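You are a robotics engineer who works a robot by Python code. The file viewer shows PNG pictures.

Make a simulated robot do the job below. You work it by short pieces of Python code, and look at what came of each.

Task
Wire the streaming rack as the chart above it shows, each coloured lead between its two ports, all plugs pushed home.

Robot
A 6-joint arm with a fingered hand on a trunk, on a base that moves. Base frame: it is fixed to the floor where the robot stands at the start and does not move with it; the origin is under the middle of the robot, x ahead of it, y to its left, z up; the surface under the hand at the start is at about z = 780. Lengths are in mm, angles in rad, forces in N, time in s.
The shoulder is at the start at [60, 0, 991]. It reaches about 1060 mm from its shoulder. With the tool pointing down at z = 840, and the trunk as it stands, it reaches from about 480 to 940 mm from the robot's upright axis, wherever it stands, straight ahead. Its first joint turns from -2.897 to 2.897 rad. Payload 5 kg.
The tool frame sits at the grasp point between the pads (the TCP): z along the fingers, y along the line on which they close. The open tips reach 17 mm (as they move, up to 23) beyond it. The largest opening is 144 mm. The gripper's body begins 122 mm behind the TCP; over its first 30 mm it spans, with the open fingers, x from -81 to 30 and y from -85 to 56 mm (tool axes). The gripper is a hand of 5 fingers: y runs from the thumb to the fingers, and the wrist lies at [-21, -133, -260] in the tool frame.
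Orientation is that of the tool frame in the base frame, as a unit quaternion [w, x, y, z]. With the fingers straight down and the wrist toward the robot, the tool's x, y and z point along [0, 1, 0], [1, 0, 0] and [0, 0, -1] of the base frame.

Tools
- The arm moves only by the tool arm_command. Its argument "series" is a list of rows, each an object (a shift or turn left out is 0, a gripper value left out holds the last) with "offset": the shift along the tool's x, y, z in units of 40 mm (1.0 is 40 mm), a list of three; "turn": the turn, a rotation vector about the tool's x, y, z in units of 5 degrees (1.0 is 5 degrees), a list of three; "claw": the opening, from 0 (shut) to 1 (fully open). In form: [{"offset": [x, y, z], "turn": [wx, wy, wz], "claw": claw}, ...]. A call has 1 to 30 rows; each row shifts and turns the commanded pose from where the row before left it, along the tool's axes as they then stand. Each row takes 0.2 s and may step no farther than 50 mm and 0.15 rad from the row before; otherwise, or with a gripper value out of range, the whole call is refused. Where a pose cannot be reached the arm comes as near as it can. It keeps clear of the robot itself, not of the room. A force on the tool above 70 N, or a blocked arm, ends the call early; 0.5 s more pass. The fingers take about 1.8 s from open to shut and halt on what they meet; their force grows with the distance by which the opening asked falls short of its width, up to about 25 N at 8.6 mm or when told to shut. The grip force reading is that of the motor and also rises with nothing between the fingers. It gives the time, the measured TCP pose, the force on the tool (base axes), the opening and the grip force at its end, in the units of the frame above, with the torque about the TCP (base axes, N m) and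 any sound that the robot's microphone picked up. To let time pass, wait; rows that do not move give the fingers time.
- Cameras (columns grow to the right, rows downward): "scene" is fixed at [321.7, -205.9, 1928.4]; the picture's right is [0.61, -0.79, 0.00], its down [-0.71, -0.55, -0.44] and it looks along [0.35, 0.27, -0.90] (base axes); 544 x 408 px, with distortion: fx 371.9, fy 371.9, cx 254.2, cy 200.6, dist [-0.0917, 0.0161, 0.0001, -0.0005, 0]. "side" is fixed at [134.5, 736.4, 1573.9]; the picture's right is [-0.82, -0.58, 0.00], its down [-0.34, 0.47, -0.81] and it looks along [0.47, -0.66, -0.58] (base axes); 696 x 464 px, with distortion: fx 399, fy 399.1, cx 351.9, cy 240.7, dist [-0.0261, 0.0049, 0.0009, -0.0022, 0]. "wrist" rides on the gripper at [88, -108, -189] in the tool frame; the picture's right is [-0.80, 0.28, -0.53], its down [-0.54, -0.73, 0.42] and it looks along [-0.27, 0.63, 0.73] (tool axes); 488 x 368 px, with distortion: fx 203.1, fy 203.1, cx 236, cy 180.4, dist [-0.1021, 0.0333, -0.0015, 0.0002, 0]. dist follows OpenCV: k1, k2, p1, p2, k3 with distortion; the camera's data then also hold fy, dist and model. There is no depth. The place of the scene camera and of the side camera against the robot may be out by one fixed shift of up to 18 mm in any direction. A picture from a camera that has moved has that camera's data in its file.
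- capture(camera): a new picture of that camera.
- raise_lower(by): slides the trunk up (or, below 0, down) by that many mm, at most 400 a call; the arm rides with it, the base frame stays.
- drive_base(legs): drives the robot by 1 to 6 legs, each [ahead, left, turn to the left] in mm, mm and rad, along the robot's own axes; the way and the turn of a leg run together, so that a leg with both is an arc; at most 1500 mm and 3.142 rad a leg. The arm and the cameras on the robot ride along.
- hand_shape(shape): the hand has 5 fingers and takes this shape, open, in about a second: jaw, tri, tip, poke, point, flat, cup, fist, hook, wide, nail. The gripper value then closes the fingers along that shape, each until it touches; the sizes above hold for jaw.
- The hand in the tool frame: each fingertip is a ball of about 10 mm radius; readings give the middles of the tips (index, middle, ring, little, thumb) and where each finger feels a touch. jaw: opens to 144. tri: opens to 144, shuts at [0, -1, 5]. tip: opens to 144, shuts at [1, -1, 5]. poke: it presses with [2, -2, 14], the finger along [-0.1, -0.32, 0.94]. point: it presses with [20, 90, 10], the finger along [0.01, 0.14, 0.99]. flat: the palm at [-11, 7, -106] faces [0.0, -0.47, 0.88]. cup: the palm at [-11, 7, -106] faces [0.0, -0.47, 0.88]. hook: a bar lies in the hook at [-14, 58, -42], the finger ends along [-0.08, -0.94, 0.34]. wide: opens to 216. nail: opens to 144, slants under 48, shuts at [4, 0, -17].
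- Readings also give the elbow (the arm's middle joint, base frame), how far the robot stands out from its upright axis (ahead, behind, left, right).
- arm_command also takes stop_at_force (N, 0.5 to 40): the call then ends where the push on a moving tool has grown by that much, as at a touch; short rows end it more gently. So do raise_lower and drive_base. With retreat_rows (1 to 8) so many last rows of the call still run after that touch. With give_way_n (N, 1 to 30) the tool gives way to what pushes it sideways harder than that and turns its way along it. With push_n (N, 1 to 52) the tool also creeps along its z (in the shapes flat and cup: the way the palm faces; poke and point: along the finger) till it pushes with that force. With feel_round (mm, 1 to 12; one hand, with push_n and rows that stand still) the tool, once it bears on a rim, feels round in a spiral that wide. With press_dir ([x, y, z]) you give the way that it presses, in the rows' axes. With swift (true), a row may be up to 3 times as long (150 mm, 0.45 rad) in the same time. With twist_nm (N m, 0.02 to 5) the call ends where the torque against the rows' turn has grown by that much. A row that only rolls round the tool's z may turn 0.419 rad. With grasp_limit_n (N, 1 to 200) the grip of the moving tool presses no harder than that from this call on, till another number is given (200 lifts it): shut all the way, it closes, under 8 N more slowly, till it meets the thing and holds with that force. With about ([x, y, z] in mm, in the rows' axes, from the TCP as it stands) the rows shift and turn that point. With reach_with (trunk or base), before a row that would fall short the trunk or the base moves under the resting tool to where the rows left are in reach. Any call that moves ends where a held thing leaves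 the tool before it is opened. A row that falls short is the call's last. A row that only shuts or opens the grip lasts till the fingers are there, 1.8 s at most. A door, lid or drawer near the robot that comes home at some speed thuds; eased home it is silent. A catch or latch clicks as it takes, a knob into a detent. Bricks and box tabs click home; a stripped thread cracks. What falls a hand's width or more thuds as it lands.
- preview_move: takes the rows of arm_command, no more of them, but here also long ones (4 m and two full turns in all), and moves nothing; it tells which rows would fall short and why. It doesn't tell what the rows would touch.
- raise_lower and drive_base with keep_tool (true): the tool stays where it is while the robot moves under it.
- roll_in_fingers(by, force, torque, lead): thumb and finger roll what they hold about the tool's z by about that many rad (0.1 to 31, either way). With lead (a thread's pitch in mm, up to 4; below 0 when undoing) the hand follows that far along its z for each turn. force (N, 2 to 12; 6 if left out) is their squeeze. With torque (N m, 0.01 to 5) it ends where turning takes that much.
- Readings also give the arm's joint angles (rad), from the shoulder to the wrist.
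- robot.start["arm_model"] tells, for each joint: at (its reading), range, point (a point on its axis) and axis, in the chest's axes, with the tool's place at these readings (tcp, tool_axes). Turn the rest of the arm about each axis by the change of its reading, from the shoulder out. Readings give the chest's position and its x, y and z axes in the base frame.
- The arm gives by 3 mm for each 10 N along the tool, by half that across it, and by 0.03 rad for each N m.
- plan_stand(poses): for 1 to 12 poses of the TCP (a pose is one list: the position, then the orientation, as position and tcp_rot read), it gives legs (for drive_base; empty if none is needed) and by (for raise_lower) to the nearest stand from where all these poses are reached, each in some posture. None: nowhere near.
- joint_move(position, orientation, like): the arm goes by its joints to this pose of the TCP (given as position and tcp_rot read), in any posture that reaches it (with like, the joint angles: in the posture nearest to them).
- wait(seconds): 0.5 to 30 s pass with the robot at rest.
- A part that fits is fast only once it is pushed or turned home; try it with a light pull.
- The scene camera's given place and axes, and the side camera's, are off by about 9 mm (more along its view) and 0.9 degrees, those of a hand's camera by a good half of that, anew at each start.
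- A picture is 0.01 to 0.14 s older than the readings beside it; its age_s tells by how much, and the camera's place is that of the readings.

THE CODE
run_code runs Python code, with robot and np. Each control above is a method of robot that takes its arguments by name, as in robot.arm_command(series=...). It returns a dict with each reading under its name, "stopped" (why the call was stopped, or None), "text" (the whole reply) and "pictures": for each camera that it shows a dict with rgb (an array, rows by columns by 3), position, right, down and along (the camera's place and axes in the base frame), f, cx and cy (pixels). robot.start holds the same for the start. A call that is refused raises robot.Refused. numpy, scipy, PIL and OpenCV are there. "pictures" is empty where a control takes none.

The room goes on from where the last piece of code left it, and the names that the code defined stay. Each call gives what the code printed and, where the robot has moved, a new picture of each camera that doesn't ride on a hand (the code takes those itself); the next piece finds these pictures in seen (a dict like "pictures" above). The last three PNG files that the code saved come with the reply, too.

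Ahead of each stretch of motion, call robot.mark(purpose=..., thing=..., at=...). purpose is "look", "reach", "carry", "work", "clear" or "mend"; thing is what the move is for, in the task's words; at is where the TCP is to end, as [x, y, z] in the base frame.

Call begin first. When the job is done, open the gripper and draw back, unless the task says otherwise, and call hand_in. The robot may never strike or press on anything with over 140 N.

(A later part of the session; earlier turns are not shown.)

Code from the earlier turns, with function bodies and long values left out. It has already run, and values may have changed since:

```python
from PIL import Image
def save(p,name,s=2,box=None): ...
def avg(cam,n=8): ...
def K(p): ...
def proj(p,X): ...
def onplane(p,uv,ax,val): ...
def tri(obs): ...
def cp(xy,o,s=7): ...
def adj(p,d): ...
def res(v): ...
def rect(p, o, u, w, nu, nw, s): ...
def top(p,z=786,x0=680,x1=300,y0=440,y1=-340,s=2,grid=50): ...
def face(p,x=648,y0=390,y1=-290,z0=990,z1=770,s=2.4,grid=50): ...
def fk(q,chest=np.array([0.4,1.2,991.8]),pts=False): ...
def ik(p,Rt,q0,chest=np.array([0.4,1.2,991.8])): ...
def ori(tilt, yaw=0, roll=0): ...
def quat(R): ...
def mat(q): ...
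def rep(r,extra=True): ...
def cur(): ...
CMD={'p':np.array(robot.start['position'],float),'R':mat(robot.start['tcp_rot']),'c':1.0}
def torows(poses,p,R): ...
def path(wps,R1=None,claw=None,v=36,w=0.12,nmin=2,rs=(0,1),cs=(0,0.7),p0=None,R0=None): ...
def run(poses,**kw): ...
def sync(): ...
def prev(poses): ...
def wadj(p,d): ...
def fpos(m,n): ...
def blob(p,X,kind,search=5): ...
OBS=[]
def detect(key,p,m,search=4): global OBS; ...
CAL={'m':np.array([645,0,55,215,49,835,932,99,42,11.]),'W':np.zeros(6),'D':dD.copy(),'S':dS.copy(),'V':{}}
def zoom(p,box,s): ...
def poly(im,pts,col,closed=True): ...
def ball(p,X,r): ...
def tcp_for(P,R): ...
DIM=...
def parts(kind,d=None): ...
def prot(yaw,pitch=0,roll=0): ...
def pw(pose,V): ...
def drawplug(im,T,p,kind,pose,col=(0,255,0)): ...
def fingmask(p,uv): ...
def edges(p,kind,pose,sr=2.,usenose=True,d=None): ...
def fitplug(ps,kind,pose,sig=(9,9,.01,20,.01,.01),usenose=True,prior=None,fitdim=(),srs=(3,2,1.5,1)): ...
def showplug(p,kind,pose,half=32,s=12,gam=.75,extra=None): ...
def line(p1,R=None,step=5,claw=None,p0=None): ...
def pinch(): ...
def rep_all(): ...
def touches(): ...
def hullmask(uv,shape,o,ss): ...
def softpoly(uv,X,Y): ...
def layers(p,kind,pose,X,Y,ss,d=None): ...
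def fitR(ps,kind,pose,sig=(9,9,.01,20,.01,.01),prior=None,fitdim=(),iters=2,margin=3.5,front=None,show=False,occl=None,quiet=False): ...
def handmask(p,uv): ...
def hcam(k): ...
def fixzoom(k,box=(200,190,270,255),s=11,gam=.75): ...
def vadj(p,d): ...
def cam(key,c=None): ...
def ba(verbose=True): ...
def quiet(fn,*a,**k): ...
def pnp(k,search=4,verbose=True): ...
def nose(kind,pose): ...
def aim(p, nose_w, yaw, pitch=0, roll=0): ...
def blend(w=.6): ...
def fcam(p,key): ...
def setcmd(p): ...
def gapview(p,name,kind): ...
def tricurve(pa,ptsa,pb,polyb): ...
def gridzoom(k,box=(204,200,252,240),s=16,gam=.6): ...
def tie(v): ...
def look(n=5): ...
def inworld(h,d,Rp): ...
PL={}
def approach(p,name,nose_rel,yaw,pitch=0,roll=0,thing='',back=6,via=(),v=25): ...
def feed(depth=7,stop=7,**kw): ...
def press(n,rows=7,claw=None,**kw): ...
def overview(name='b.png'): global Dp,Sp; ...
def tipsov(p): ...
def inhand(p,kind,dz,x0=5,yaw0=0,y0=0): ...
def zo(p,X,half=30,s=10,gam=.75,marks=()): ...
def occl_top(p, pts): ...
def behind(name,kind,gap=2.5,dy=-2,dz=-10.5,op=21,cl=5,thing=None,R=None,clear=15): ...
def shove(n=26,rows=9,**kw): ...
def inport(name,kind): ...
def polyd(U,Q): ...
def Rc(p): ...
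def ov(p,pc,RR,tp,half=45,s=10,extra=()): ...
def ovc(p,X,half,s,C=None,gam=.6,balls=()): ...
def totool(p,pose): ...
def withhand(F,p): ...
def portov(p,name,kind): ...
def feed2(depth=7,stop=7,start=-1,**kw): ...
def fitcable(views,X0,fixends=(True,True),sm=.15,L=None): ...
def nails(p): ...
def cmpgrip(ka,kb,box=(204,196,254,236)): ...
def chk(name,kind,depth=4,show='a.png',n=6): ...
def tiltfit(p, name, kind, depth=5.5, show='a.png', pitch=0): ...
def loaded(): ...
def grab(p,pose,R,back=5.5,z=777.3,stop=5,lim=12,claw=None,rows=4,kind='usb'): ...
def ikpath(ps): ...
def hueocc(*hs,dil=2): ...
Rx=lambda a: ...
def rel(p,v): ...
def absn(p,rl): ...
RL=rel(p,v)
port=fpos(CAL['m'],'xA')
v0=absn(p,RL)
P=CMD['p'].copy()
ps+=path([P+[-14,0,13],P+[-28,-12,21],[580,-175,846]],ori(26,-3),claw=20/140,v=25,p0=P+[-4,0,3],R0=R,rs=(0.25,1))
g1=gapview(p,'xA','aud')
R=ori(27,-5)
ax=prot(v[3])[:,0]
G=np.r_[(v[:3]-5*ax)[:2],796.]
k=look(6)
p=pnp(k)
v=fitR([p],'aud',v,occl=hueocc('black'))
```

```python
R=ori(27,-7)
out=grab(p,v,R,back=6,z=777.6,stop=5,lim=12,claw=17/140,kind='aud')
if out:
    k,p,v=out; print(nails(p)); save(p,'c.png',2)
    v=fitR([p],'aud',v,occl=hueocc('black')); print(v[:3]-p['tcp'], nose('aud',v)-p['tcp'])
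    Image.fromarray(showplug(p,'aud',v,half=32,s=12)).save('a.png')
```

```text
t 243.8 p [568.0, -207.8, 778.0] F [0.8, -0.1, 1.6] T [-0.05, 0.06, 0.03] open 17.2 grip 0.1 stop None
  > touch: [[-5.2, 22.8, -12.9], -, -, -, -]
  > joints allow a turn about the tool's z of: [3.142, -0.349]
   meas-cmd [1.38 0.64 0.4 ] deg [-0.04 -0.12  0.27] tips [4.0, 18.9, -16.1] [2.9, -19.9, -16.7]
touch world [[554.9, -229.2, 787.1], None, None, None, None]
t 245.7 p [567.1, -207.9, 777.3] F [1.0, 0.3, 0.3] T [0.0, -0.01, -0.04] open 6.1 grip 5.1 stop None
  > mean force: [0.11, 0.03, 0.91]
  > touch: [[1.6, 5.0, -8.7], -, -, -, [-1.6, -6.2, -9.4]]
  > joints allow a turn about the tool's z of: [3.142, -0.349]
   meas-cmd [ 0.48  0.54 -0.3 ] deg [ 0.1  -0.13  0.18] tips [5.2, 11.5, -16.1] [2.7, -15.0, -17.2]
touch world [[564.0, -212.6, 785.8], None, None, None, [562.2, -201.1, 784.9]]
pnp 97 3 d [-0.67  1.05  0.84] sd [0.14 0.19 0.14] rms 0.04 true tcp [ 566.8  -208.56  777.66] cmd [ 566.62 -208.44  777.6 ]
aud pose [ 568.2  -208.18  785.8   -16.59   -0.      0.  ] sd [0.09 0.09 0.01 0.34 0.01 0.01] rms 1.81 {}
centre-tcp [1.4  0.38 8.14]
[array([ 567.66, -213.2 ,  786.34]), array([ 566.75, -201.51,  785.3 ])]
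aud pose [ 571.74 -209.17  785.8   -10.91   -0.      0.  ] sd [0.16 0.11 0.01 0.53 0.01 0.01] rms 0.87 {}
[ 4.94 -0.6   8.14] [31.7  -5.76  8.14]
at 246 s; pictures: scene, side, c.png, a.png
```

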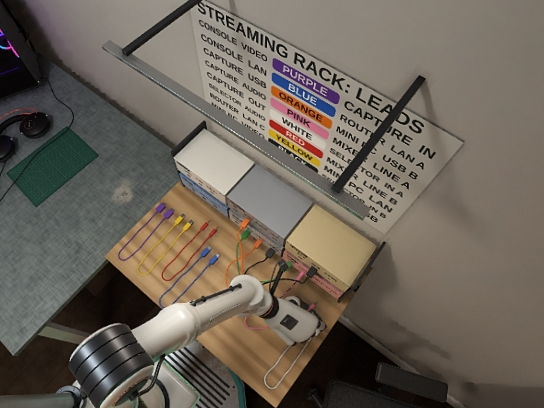

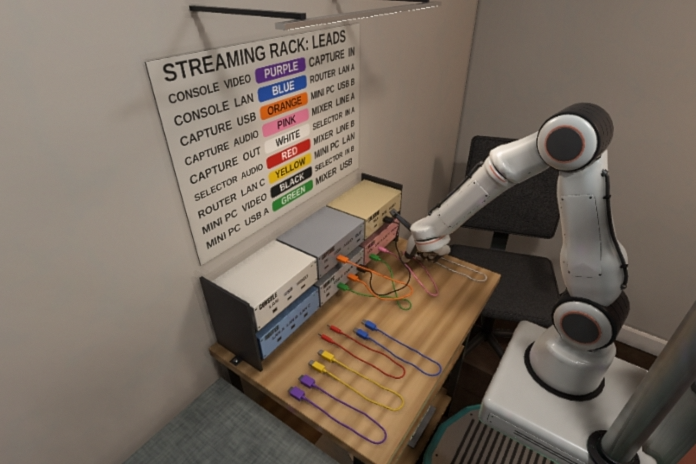

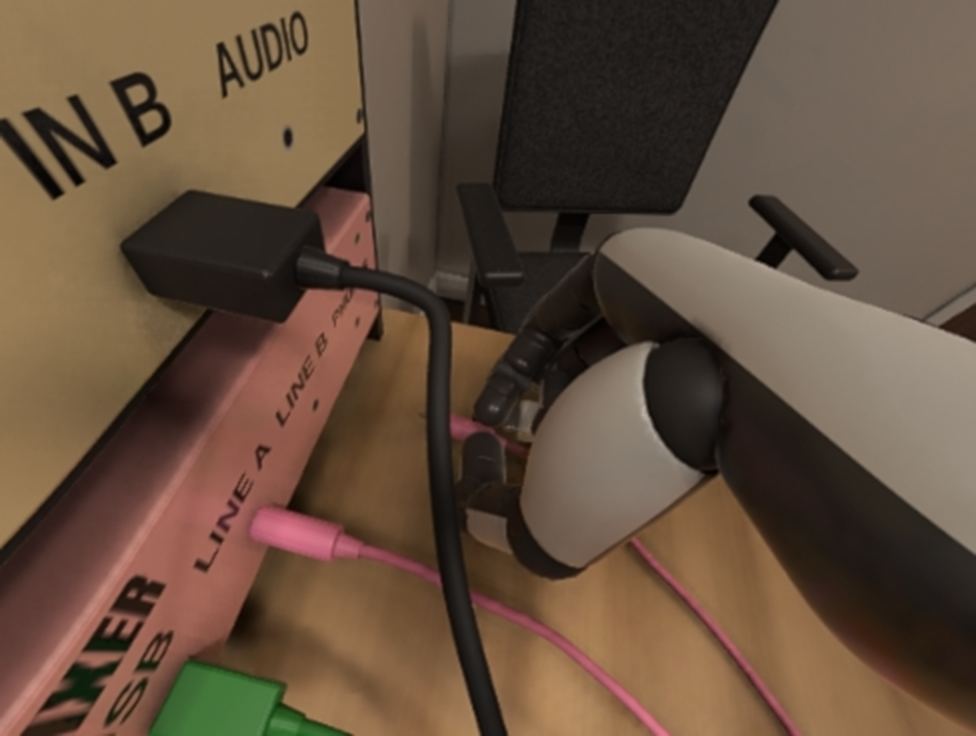

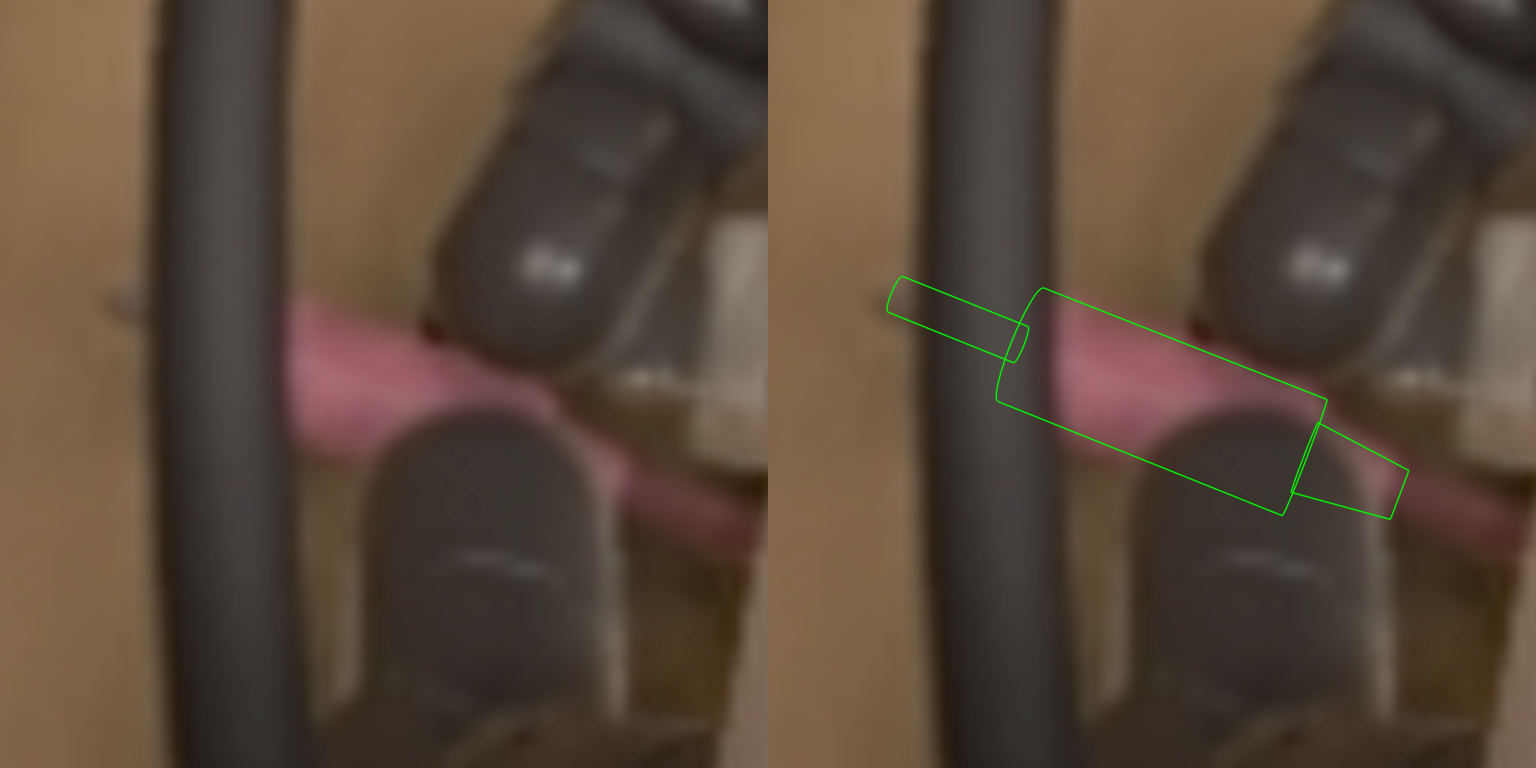

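```python
kg=k; v[3]=-9; RL=rel(p,v); setcmd(p)
Rw=Rx(15)@ori(28,-2)
port=fpos(CAL['m'],'kAUD'); nt=RL[0]+RL[1]@[27.25,0,0]; T0=port-Rw@nt; print(T0)
robot.mark(purpose='carry',thing='pink lead, second plug to capture AUDIO',at=[float(x) for x in T0])
ps=path([[560,-206,800],[522,-182,860],[505,-112,932],[530,-10,945],[565,30,936],T0-[18,0,0]],Rw,v=34,rs=(0.3,0.9))
print(len(ps)); ikpath(ps)
r=run(ps); touches()
k=look(6); p=pnp(k); v0=absn(p,RL); print('pred',v0)
cmpgrip(kg,k,box=(200,190,260,236))
v=fitR([p],'aud',v0,sig=(5,5,.3,10,15,.01)); print('nose-port',nose('aud',v)-port)
Image.fromarray(showplug(p,'aud',v,half=32,s=12,extra=portov(p,'kAUD','aud'))).save('a.png'); save(p,'b.png',2)
```

```text
[602.68  37.22 922.2 ]
15
max err 1.417851960674143e-11
t 249.3 p [586.9, 38.1, 922.7] F [0.4, -1.1, -1.0] T [-0.01, -0.03, 0.01] open 3.1 grip 5.4 stop None
  > touch: [[0.5, 3.7, -7.7], -, -, -, [-0.6, -5.9, -7.8]]
  > joints allow a turn about the tool's z of: [2.443, -1.047]
   meas-cmd [2.22 0.88 0.5 ] deg [ 0.23  0.07 -0.13] tips [5.7, 10.4, -14.7] [3.2, -14.7, -17.2]
touch world [[583.6, 32.8, 928.5], None, None, None, [582.9, 42.2, 930.7]]
pnp 98 6 d [ 0.27 -0.34  0.72] sd [0.12 0.17 0.33] rms 0.39 true tcp [586.78  37.67 923.05] cmd [584.68  37.22 922.2 ]
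pred [591.64  35.34 930.93  -4.49  -0.37  14.99]
aud pose [593.01  35.28 931.07  -3.83   1.77  14.99] sd [0.14 0.12 0.34 0.69 2.3  0.01] rms 1.01 {}
nose-port [-14.52   0.62   1.95]
at 249 s; pictures: scene, side, c.png, a.png, b.png
```

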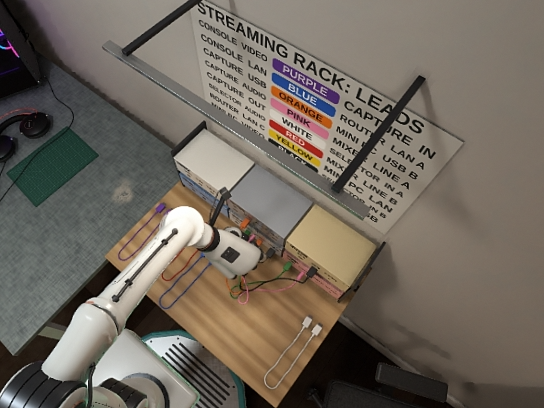

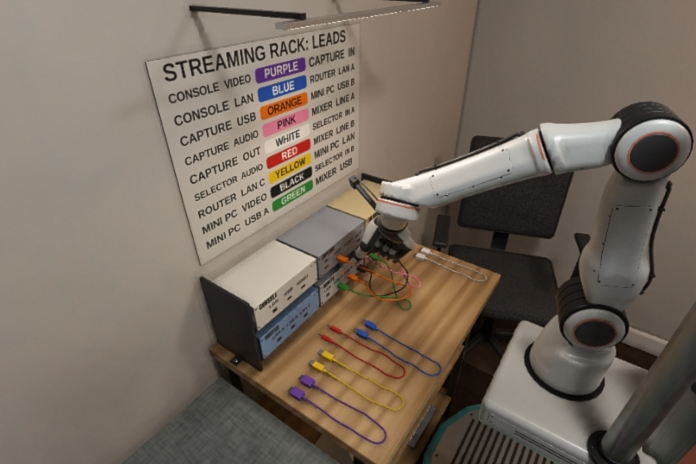

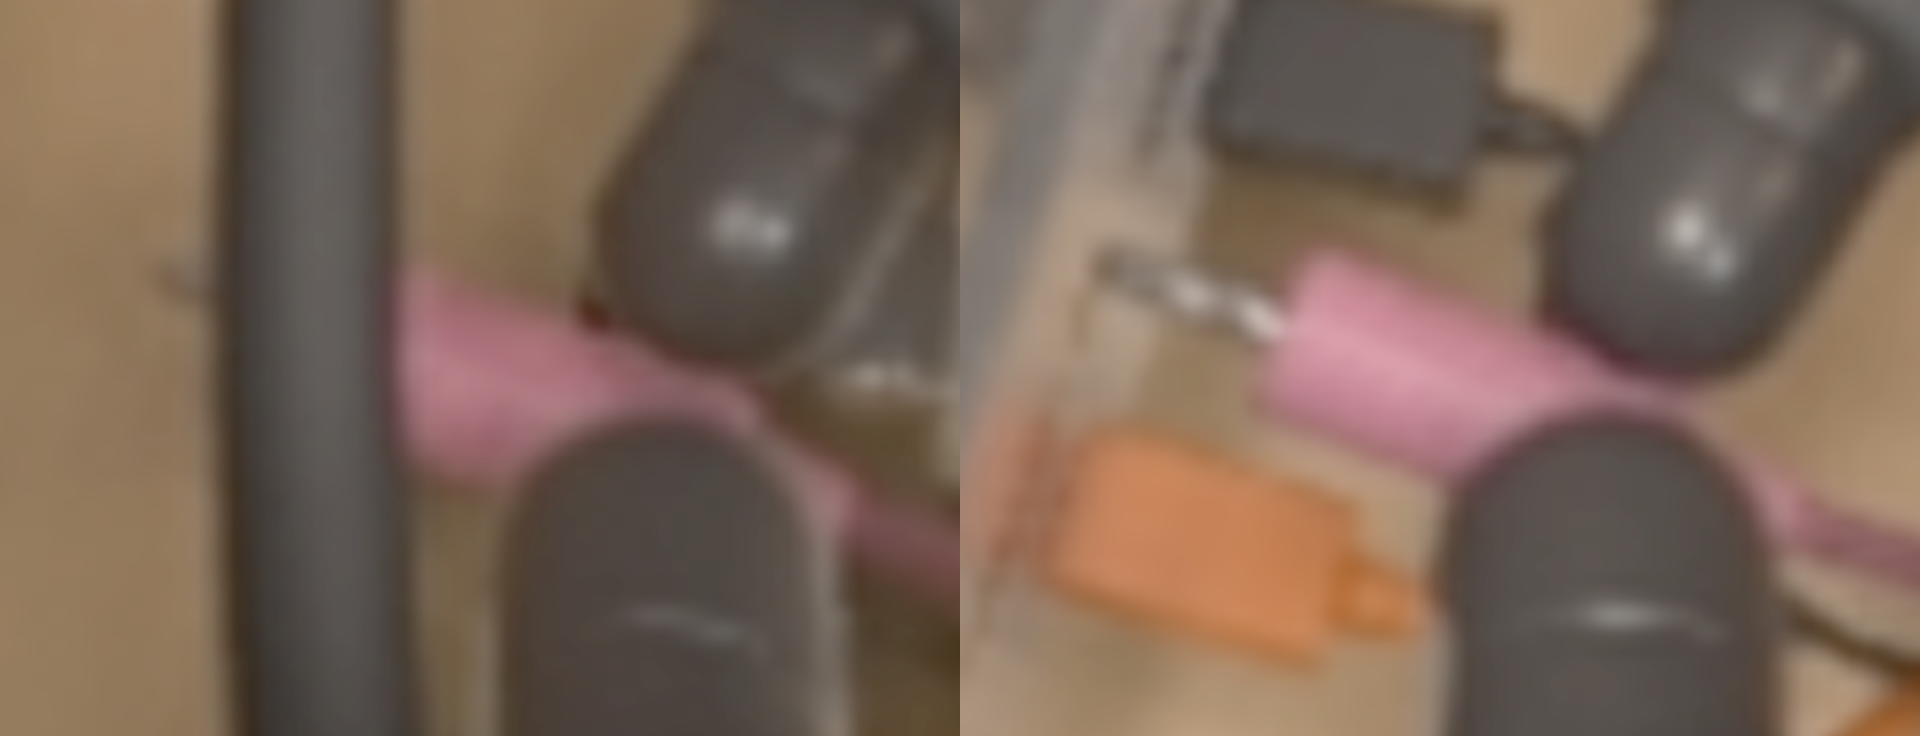

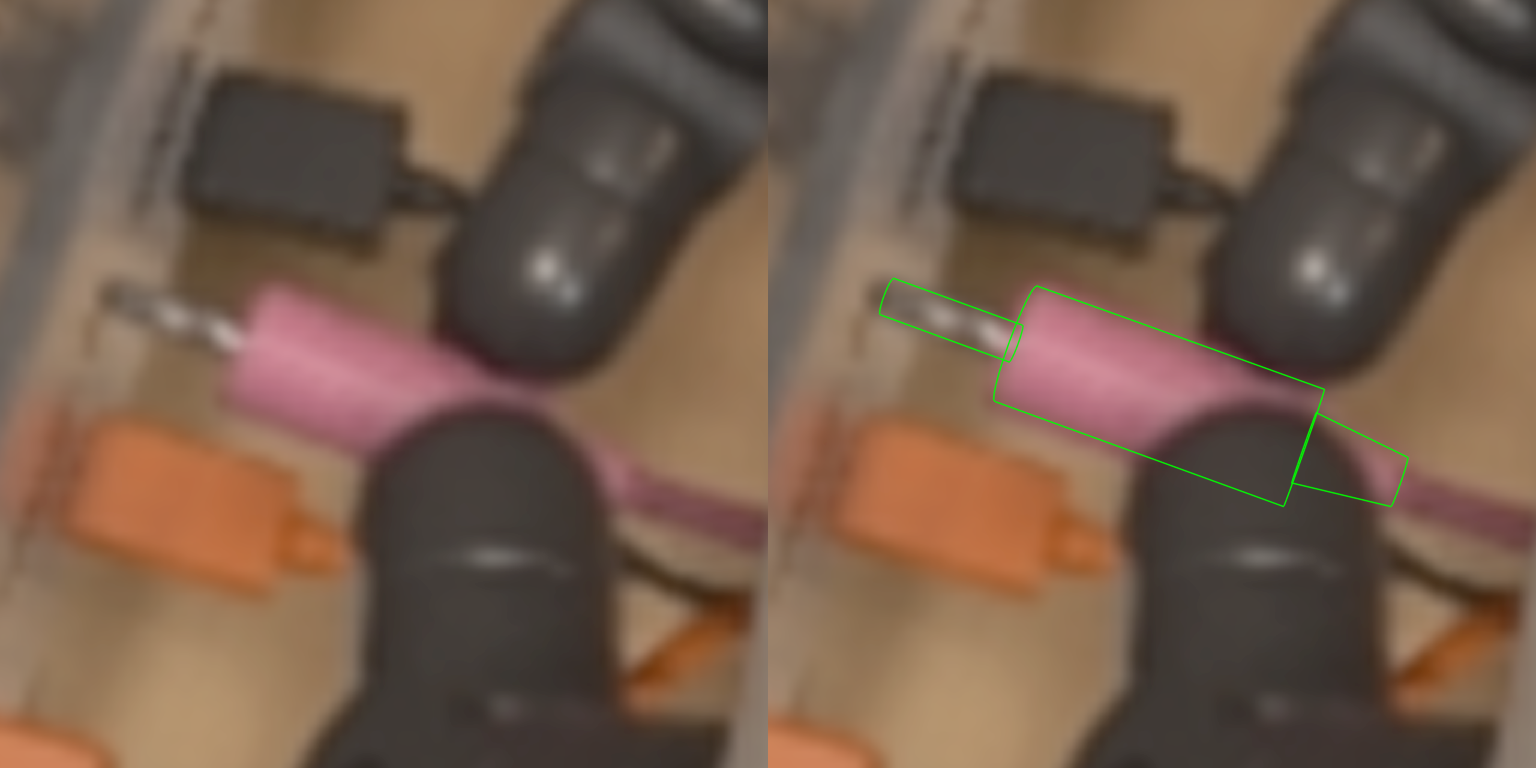

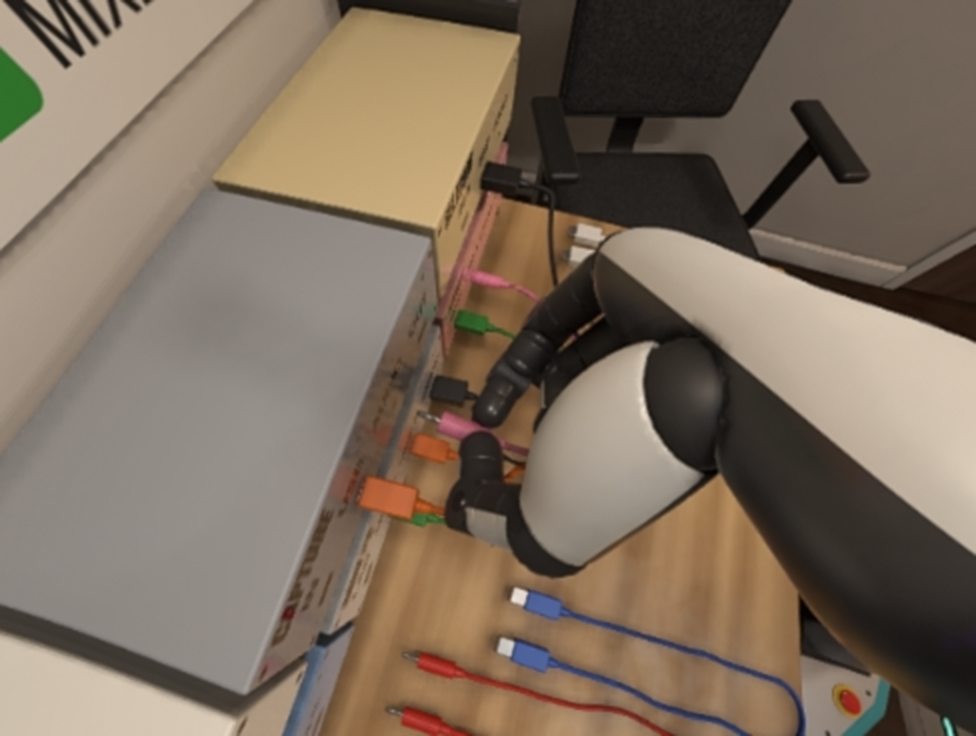

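```python
def seat(name,kind):
    X=fpos(CAL['m'],name); return np.r_[X-[DIM[kind]['L']/2+0.3,0,0],np.degrees(CAL['m'][1]),0,0]
ims=[]
for nm,kd in (('kUSB','usb'),('mUB','usb'),('mVID','hdmi'),('sB','hdmi'),('xUSB','usb')):
    s0=seat(nm,kd); w=fitR([p],kd,s0,sig=(5,5,.01,.5,.01,.01),quiet=True); print(nm,w[:3]-s0[:3])
    if nm in('kUSB','mVID'): ims.append(showplug(p,kd,s0,half=24,s=14))
Image.fromarray(np.vstack(ims)).save('a.png')
print([ (o[1],np.round(proj(p,fpos(CAL['m'],o[1]))[0]-o[2],2)) for o in OBS if o[0]==k])
h=hcam(k); print(h['tcp'],p['tcp'],cur()[0],CMD['p'])
```

```text
kUSB [-0.72 -0.95  0.  ]
mUB [-0.25 -0.33  0.  ]
mVID [-0.23 -0.83 -0.  ]
sB [-0.48  0.19  0.  ]
xUSB [-0.5   0.11  0.  ]
[('kIN', array([ 0.03, -0.06])), ('kOUT', array([ 0.08, -0.66])), ('s1111', array([-0.04,  1.03])), ('sA', array([-0.05,  0.13])), ('rC', array([ 0.12, -0.54])), ('mLAN', array([-0.16,  0.01]))]
[586.51  38.01 922.33] [586.78  37.67 923.05] [586.9  38.1 922.7] [584.68  37.22 922.2 ]
at 249 s; pictures: a.png
```

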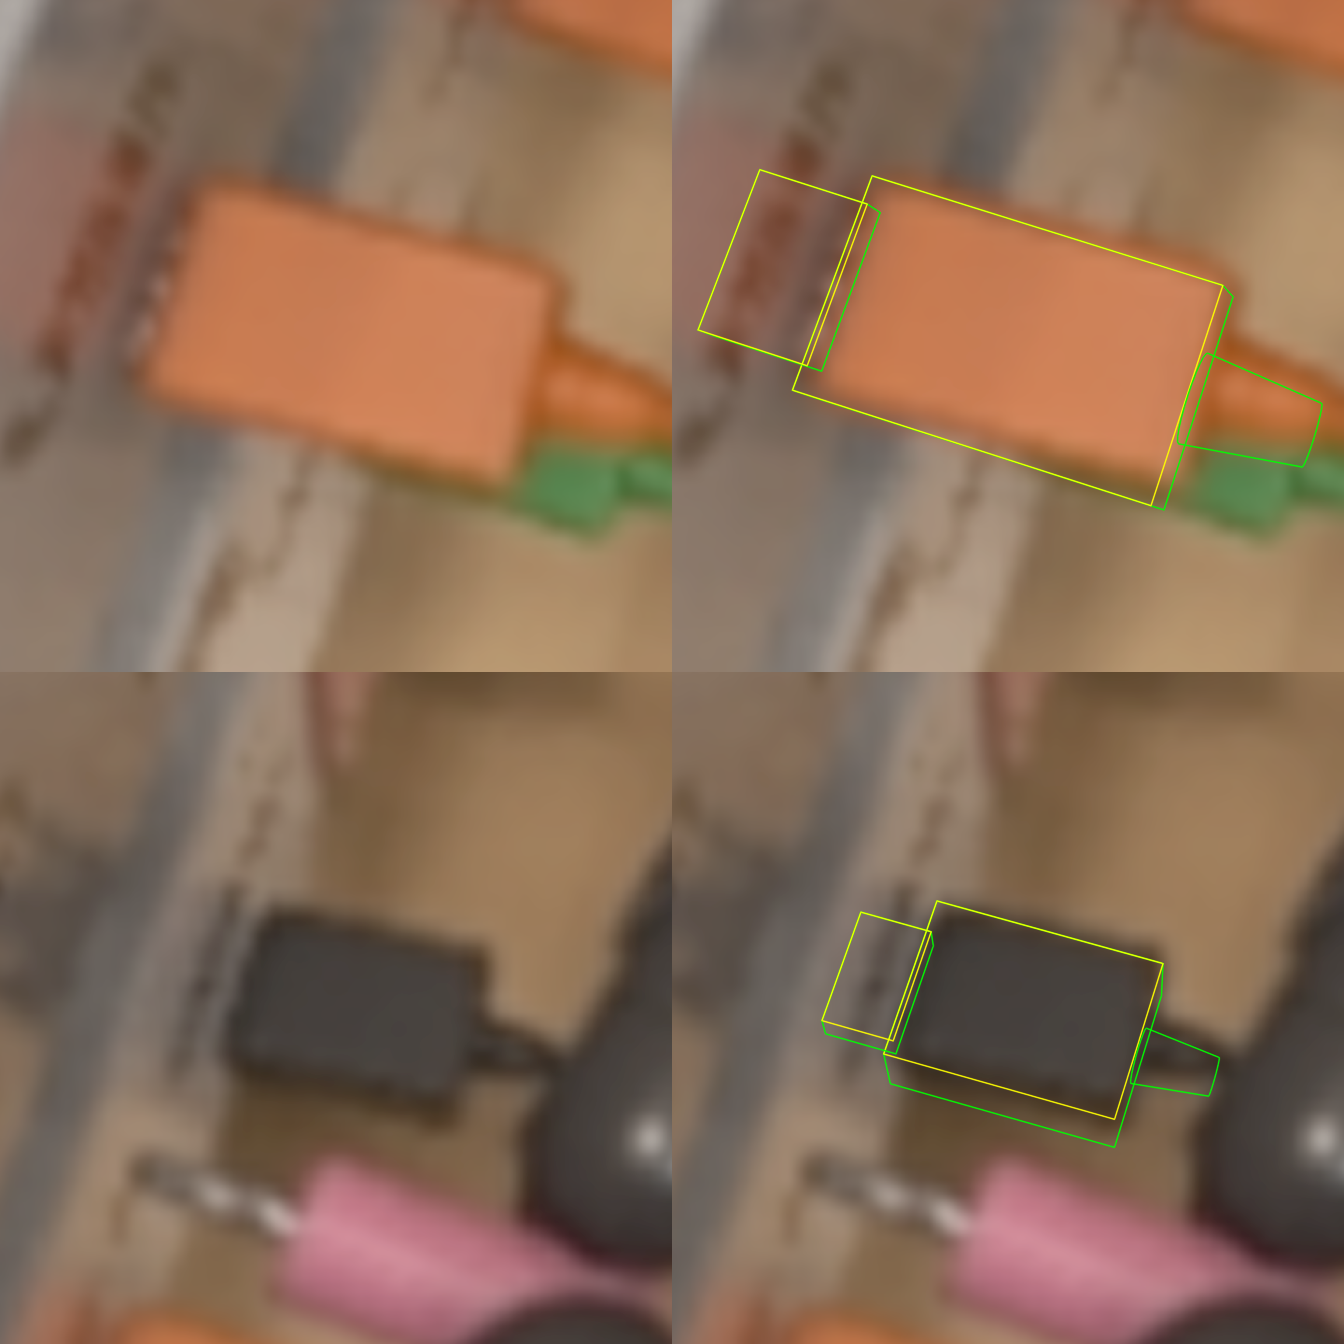

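```python
Sp=withhand(fcam(avg('scene',16),'S'),p); Dp=withhand(fcam(avg('side',12),'D'),p)
vv=v+[.5,.7,-.4,0,0,0]
def both(F,half,s):
    def ex(im,T): drawplug(im,T,F,'usb',seat('kUSB','usb')); drawplug(im,T,F,'hdmi',seat('mVID','hdmi'))
    return showplug(F,'aud',vv,half=half,s=s,extra=ex)
Image.fromarray(np.vstack([both(Sp,20,19),both(Dp,20,19)])).save('a.png')
```

```text
at 249 s; pictures: a.png
```

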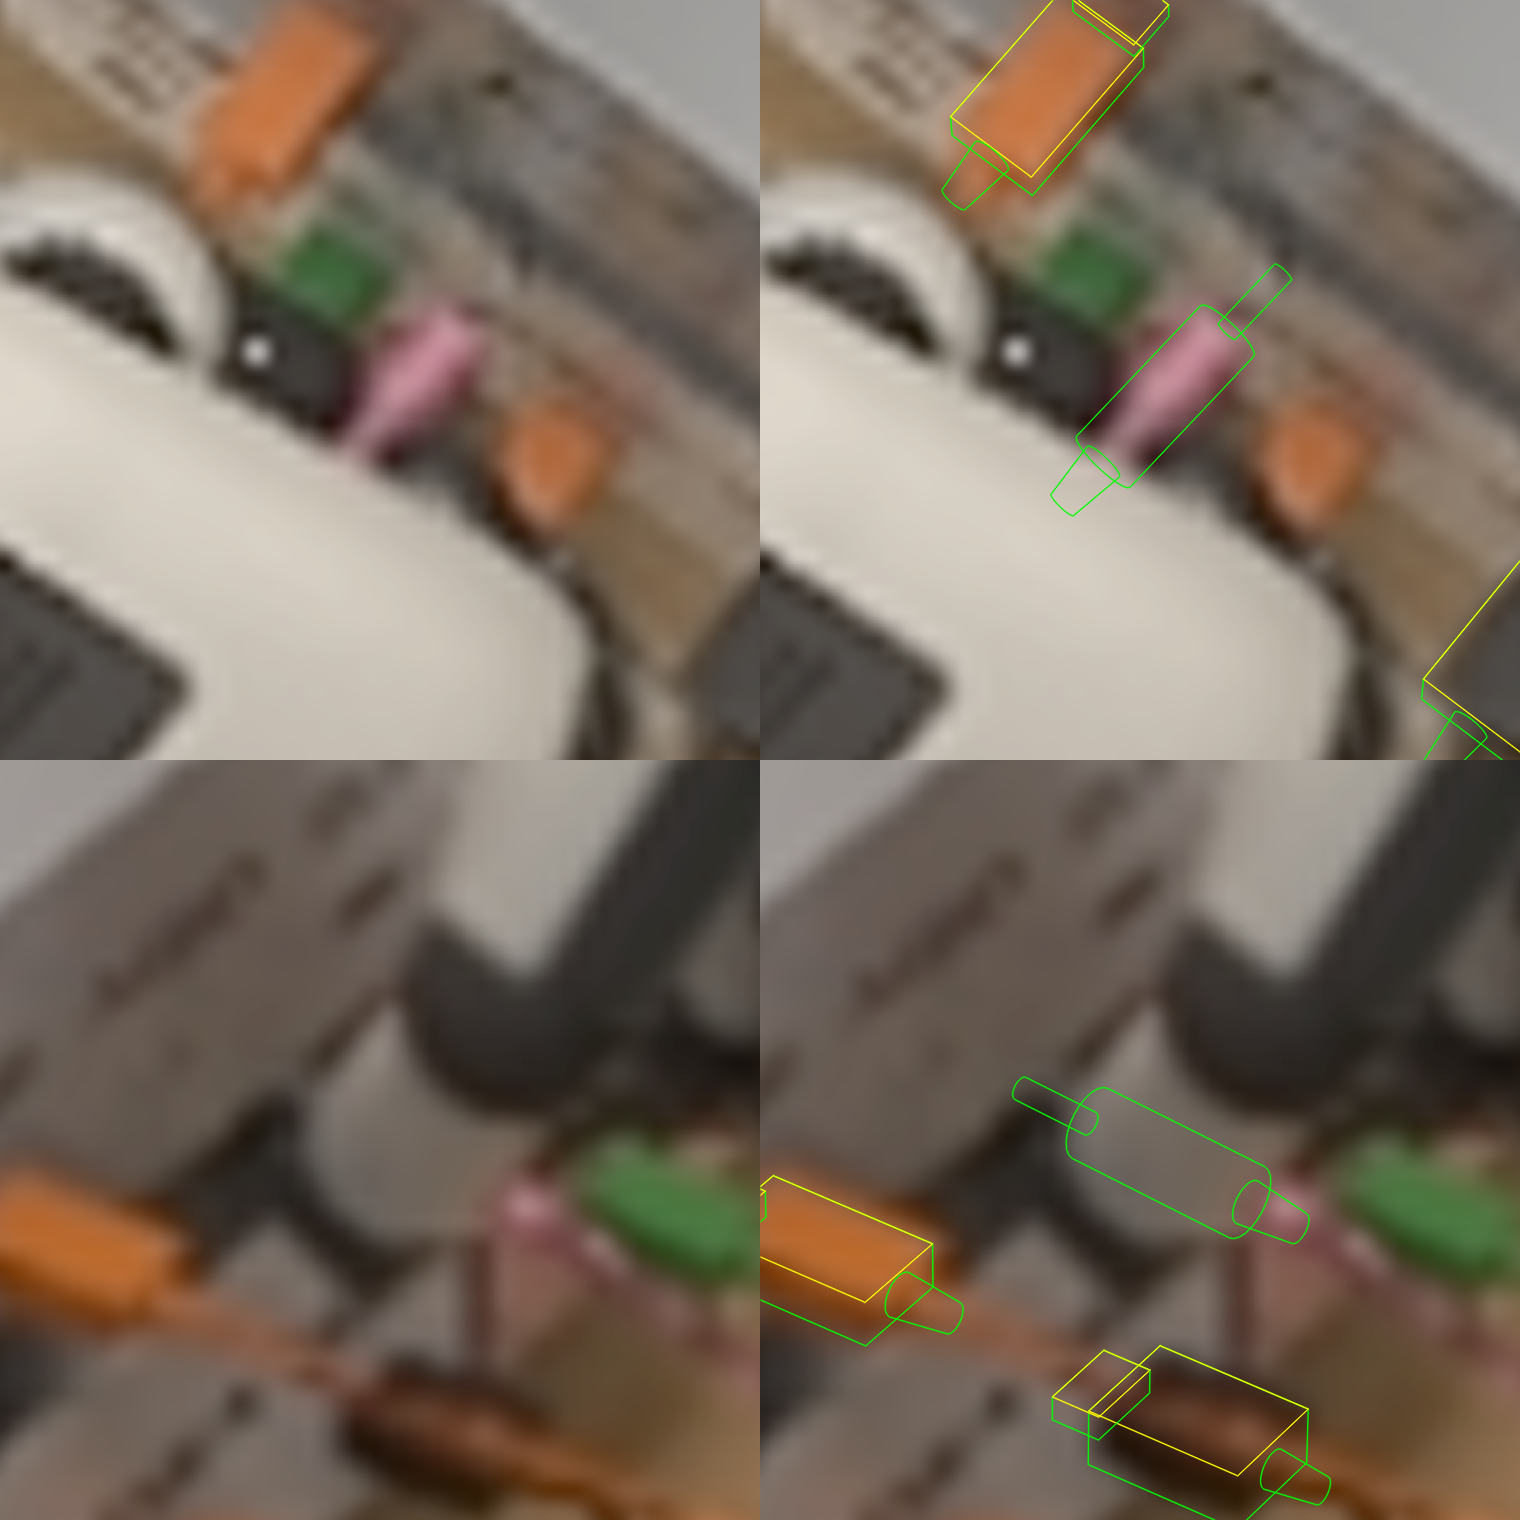

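```python
q=dict(p); q['tcp']=p['tcp']+[.5,.7,-.4]; nr=nose('aud',v)-p['tcp']-[0,0,.2]; print(nr)
RL=rel(p,v)
approach(q,'kAUD',nr,yaw=-3.5,thing='pink lead, second plug into capture AUDIO',back=4,v=15)
r=feed2(depth=9,stop=5)
k=look(6); p=pnp(k); v0=absn(p,RL); print('pred nose-port',nose('aud',v0)-port)
Image.fromarray(showplug(p,'aud',v0,half=32,s=12,gam=.6,extra=portov(p,'kAUD','aud'))).save('a.png')
```

```text
[33.41 -4.2   8.67]
t 250.2 p [596.4, 33.7, 921.3] F [-0.5, -0.6, 0.1] T [0.02, -0.04, 0.01] open 3.1 grip 5.2 stop None
  > touch: [[0.7, 3.7, -7.4], -, -, -, [0.2, -5.8, -7.8]]
  > joints allow a turn about the tool's z of: [2.618, -0.873]
   meas-cmd [-0.71 -1.45 -0.  ] deg [0.18 0.12 0.23] tips [5.7, 10.4, -14.7] [3.1, -14.2, -16.1]
off [-4.71 -1.45 -0.  ]
t 251.9 p [608.4, 35.1, 921.4] F [-3.1, -0.9, -0.4] T [0.05, -0.02, -0.04] open 3.4 grip 12.3 stop None
  > touch: [[2.4, 5.1, -7.2], -, -, -, [0.6, -6.3, -7.5]]
  > joints allow a turn about the tool's z of: [2.618, -0.873]
   meas-cmd [-1.71 -0.05  0.1 ] deg [0.09 0.14 0.1 ] tips [5.2, 11.0, -15.8] [2.7, -14.5, -17.9]
touch world [[607.4, 28.2, 927.3], None, None, None, [605.4, 39.3, 929.7]]
depth [ 7.29 -0.05  0.1 ]
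pnp: too few 0
pred nose-port [ 6.39 -1.05 -0.87]
at 252 s; pictures: scene, side, a.png
```

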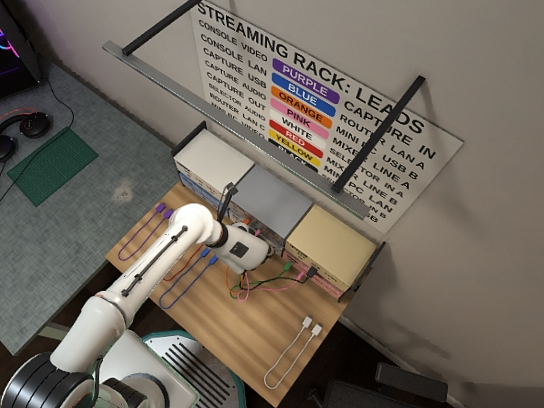

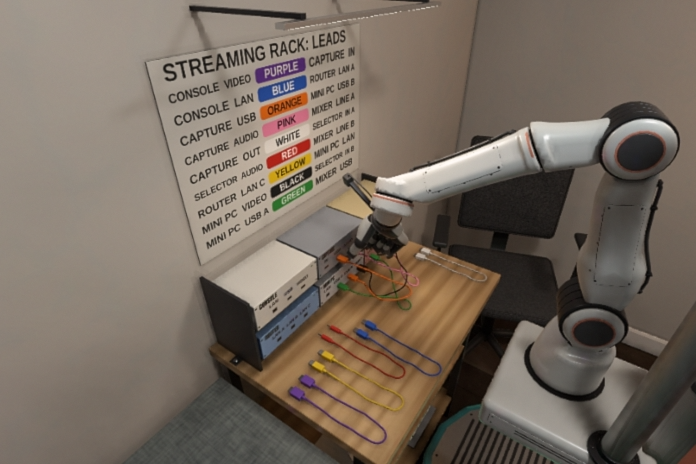

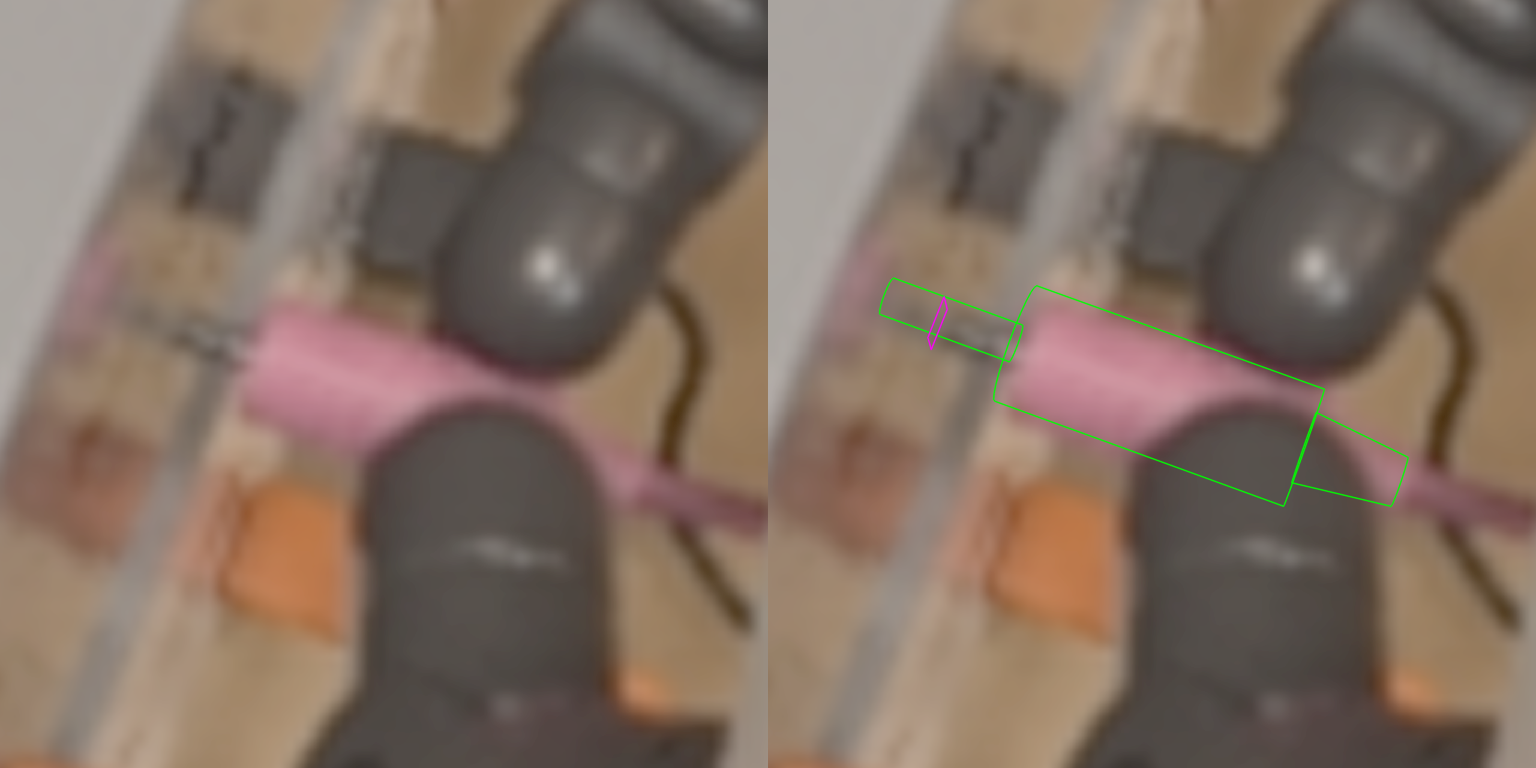

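```python
r=press(15,10,grasp_limit_n=18)
k=look(6); p=pnp(k); v0=absn(p,RL); print('pred nose-port',nose('aud',v0)-port)
Image.fromarray(showplug(p,'aud',v0,half=32,s=12,gam=.6,extra=portov(p,'kAUD','aud'))).save('a.png')
```

```text
t 254.2 p [619.0, 35.9, 920.4] F [-8.3, 0.0, -1.6] T [-0.01, -0.02, -0.04] open 2.9 grip 18.5 stop None
  > mean force: [-7.8, -0.22, -0.79]
  > touch: [[2.7, 5.2, -9.2], -, -, -, [1.5, -6.1, -8.5]]
  > joints allow a turn about the tool's z of: [2.618, -0.873]
  > heard: snap
   meas-cmd [10.6  0.8 -1. ] deg [-0.06 -0.08 -0.26] tips [4.8, 11.8, -14.8] [1.6, -13.8, -18.3]
touch world [[617.3, 28.4, 928.1], None, None, None, [616.4, 39.6, 929.9]]
depth [17.89  0.75 -0.9 ]
pnp: too few 1
pred nose-port [16.67 -0.84  0.12]
at 254 s; pictures: scene, side, a.png
```

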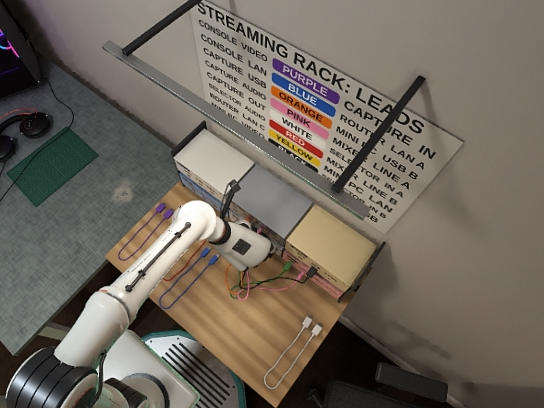

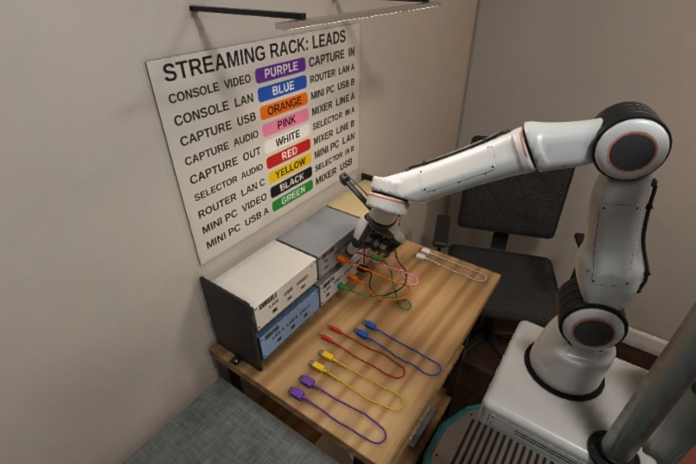

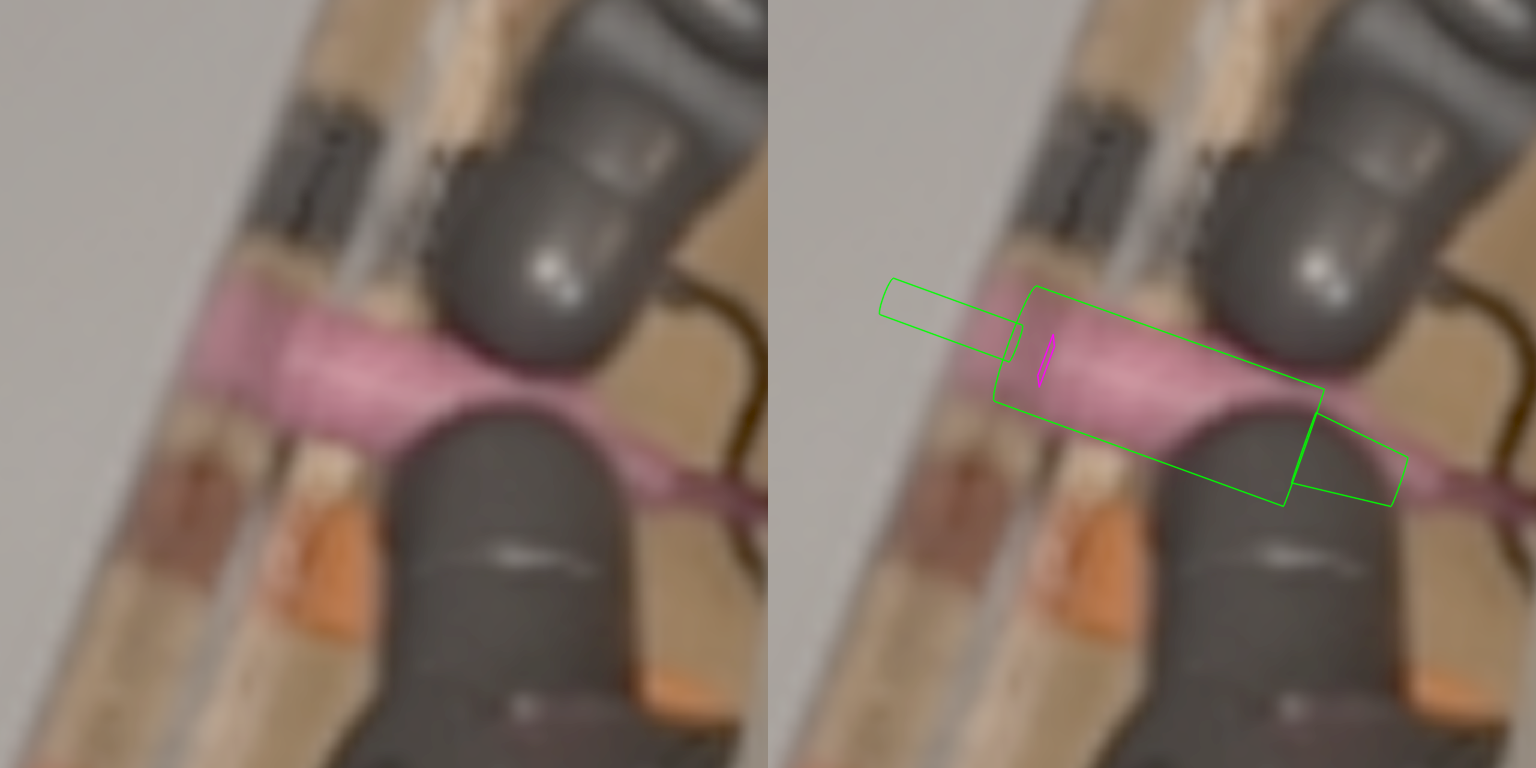

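```python
Sp=fcam(avg('scene',8),'S'); Dp=fcam(avg('side',8),'D')
for F in (Sp,Dp): F['tcp'],F['R'],F['tips']=p['tcp'],p['R'],p['tips']
w1=fitR([Sp,Dp],'hdmi',[534,-227,785.6,0,0,0],margin=1.5); w2=fitR([Sp,Dp],'hdmi',[531,-259,785.6,0,0,0],margin=1.5)
loaded(); P=CMD['p'].copy(); R=CMD['R'].copy(); print(P)
Rg=Rx(-9)@ori(28,-5)
ps=[(P,R,8/140),(P+[-1,0,0],R,14/140),(P+[-4,0,3],R,18/140)]
c0=CMD['c']; CMD['c']=18/140
ps2=path([P+[-14,0,14],P+[-32,-25,28],[560,-100,950],[533,-205,895],[526,-226,802]],Rg,claw=22/140,v=40,p0=P+[-4,0,3],R0=R,rs=(0.2,.9))
CMD['c']=c0
print(len(ps+ps2)); ikpath(ps+ps2); prev(ps+ps2)
```

```text
hdmi pose [ 531.5  -224.31  785.6     4.99   -0.      0.  ] sd [0.17 0.15 0.01 0.66 0.01 0.01] rms 0.56 {}
hdmi pose [ 530.13 -259.98  785.6     0.34   -0.     -0.  ] sd [0.15 0.15 0.01 0.6  0.01 0.01] rms 0.77 {}
[621.74  35.9  920.72]
16
max err 1.1330461612389465e-11
every row is in reach
fingertips at the last pose, as now bent (base frame): [[523.0, -236.0, 819.0], [477.0, -209.0, 868.0], [451.0, -205.0, 864.0], [433.0, -201.0, 862.0], [521.0, -210.0, 816.0]]
at 254 s; pictures: scene, side
```

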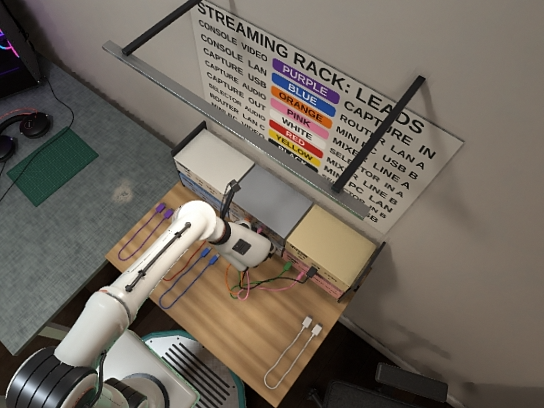

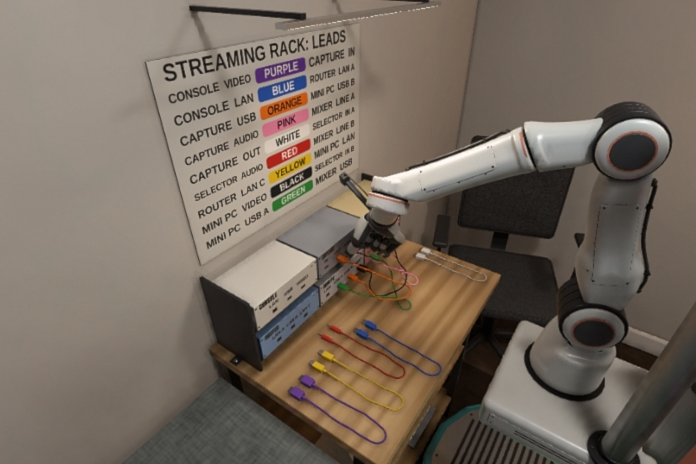

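```python
PL['thing']='white lead, first plug'
robot.mark(purpose='clear',thing='pink lead, second plug',at=[float(x) for x in P+[-14,0,14]])
Rg=prot(5)@Rx(-8)@ori(28,-5)
CMD['c']=18/140
ps2=path([P+[-14,0,14],P+[-32,-25,28],[560,-100,950],[533,-205,895],[524,-227,801]],Rg,claw=22/140,v=40,p0=P+[-4,0,3],R0=R,rs=(0.2,.9))
r=run(ps)
robot.mark(purpose='reach',thing=PL['thing'],at=[524.,-227.,801.])
r=run(ps2); touches()
k=look(6); p=pnp(k)
v=fitR([p],'hdmi',w1)
Image.fromarray(showplug(p,'hdmi',v,half=40,s=10)).save('a.png'); save(p,'c.png',2); print(nails(p)); overview()
```

```text
t 255.7 p [618.2, 35.3, 923.7] F [0.1, -0.9, -0.7] T [0.01, 0.0, 0.0] open 17.3 grip 0.1 stop None
  > joints allow a turn about the tool's z of: [2.618, -0.873]
   meas-cmd [ 0.46 -0.6  -0.02] deg [0.06 0.19 0.28] tips [3.9, 20.8, -14.8] [3.2, -21.1, -18.0]
t 258.7 p [523.6, -228.3, 801.1] F [-0.7, 0.7, -0.6] T [-0.03, 0.01, 0.03] open 22.2 grip 0.1 stop None
  > joints allow a turn about the tool's z of: [3.665, -0.175]
   meas-cmd [-0.4 -1.3  0.1] deg [ 0.3   0.04 -0.02] tips [4.6, 21.5, -16.7] [3.3, -22.4, -19.0]
pnp 101 4 d [-1.6  -0.3   1.35] sd [0.22 0.22 0.2 ] rms 0.13 true tcp [ 523.48 -227.93  801.89] cmd [ 524. -227.  801.]
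hdmi pose [ 531.49 -223.74  785.6     5.56   -0.     -0.  ] sd [0.06 0.07 0.01 0.32 0.01 0.01] rms 0.49 {}
[array([ 523.82, -241.12,  812.69]), array([ 522.02, -212.4 ,  809.38])]
at 259 s; pictures: scene, side, a.png, c.png, b.png
```

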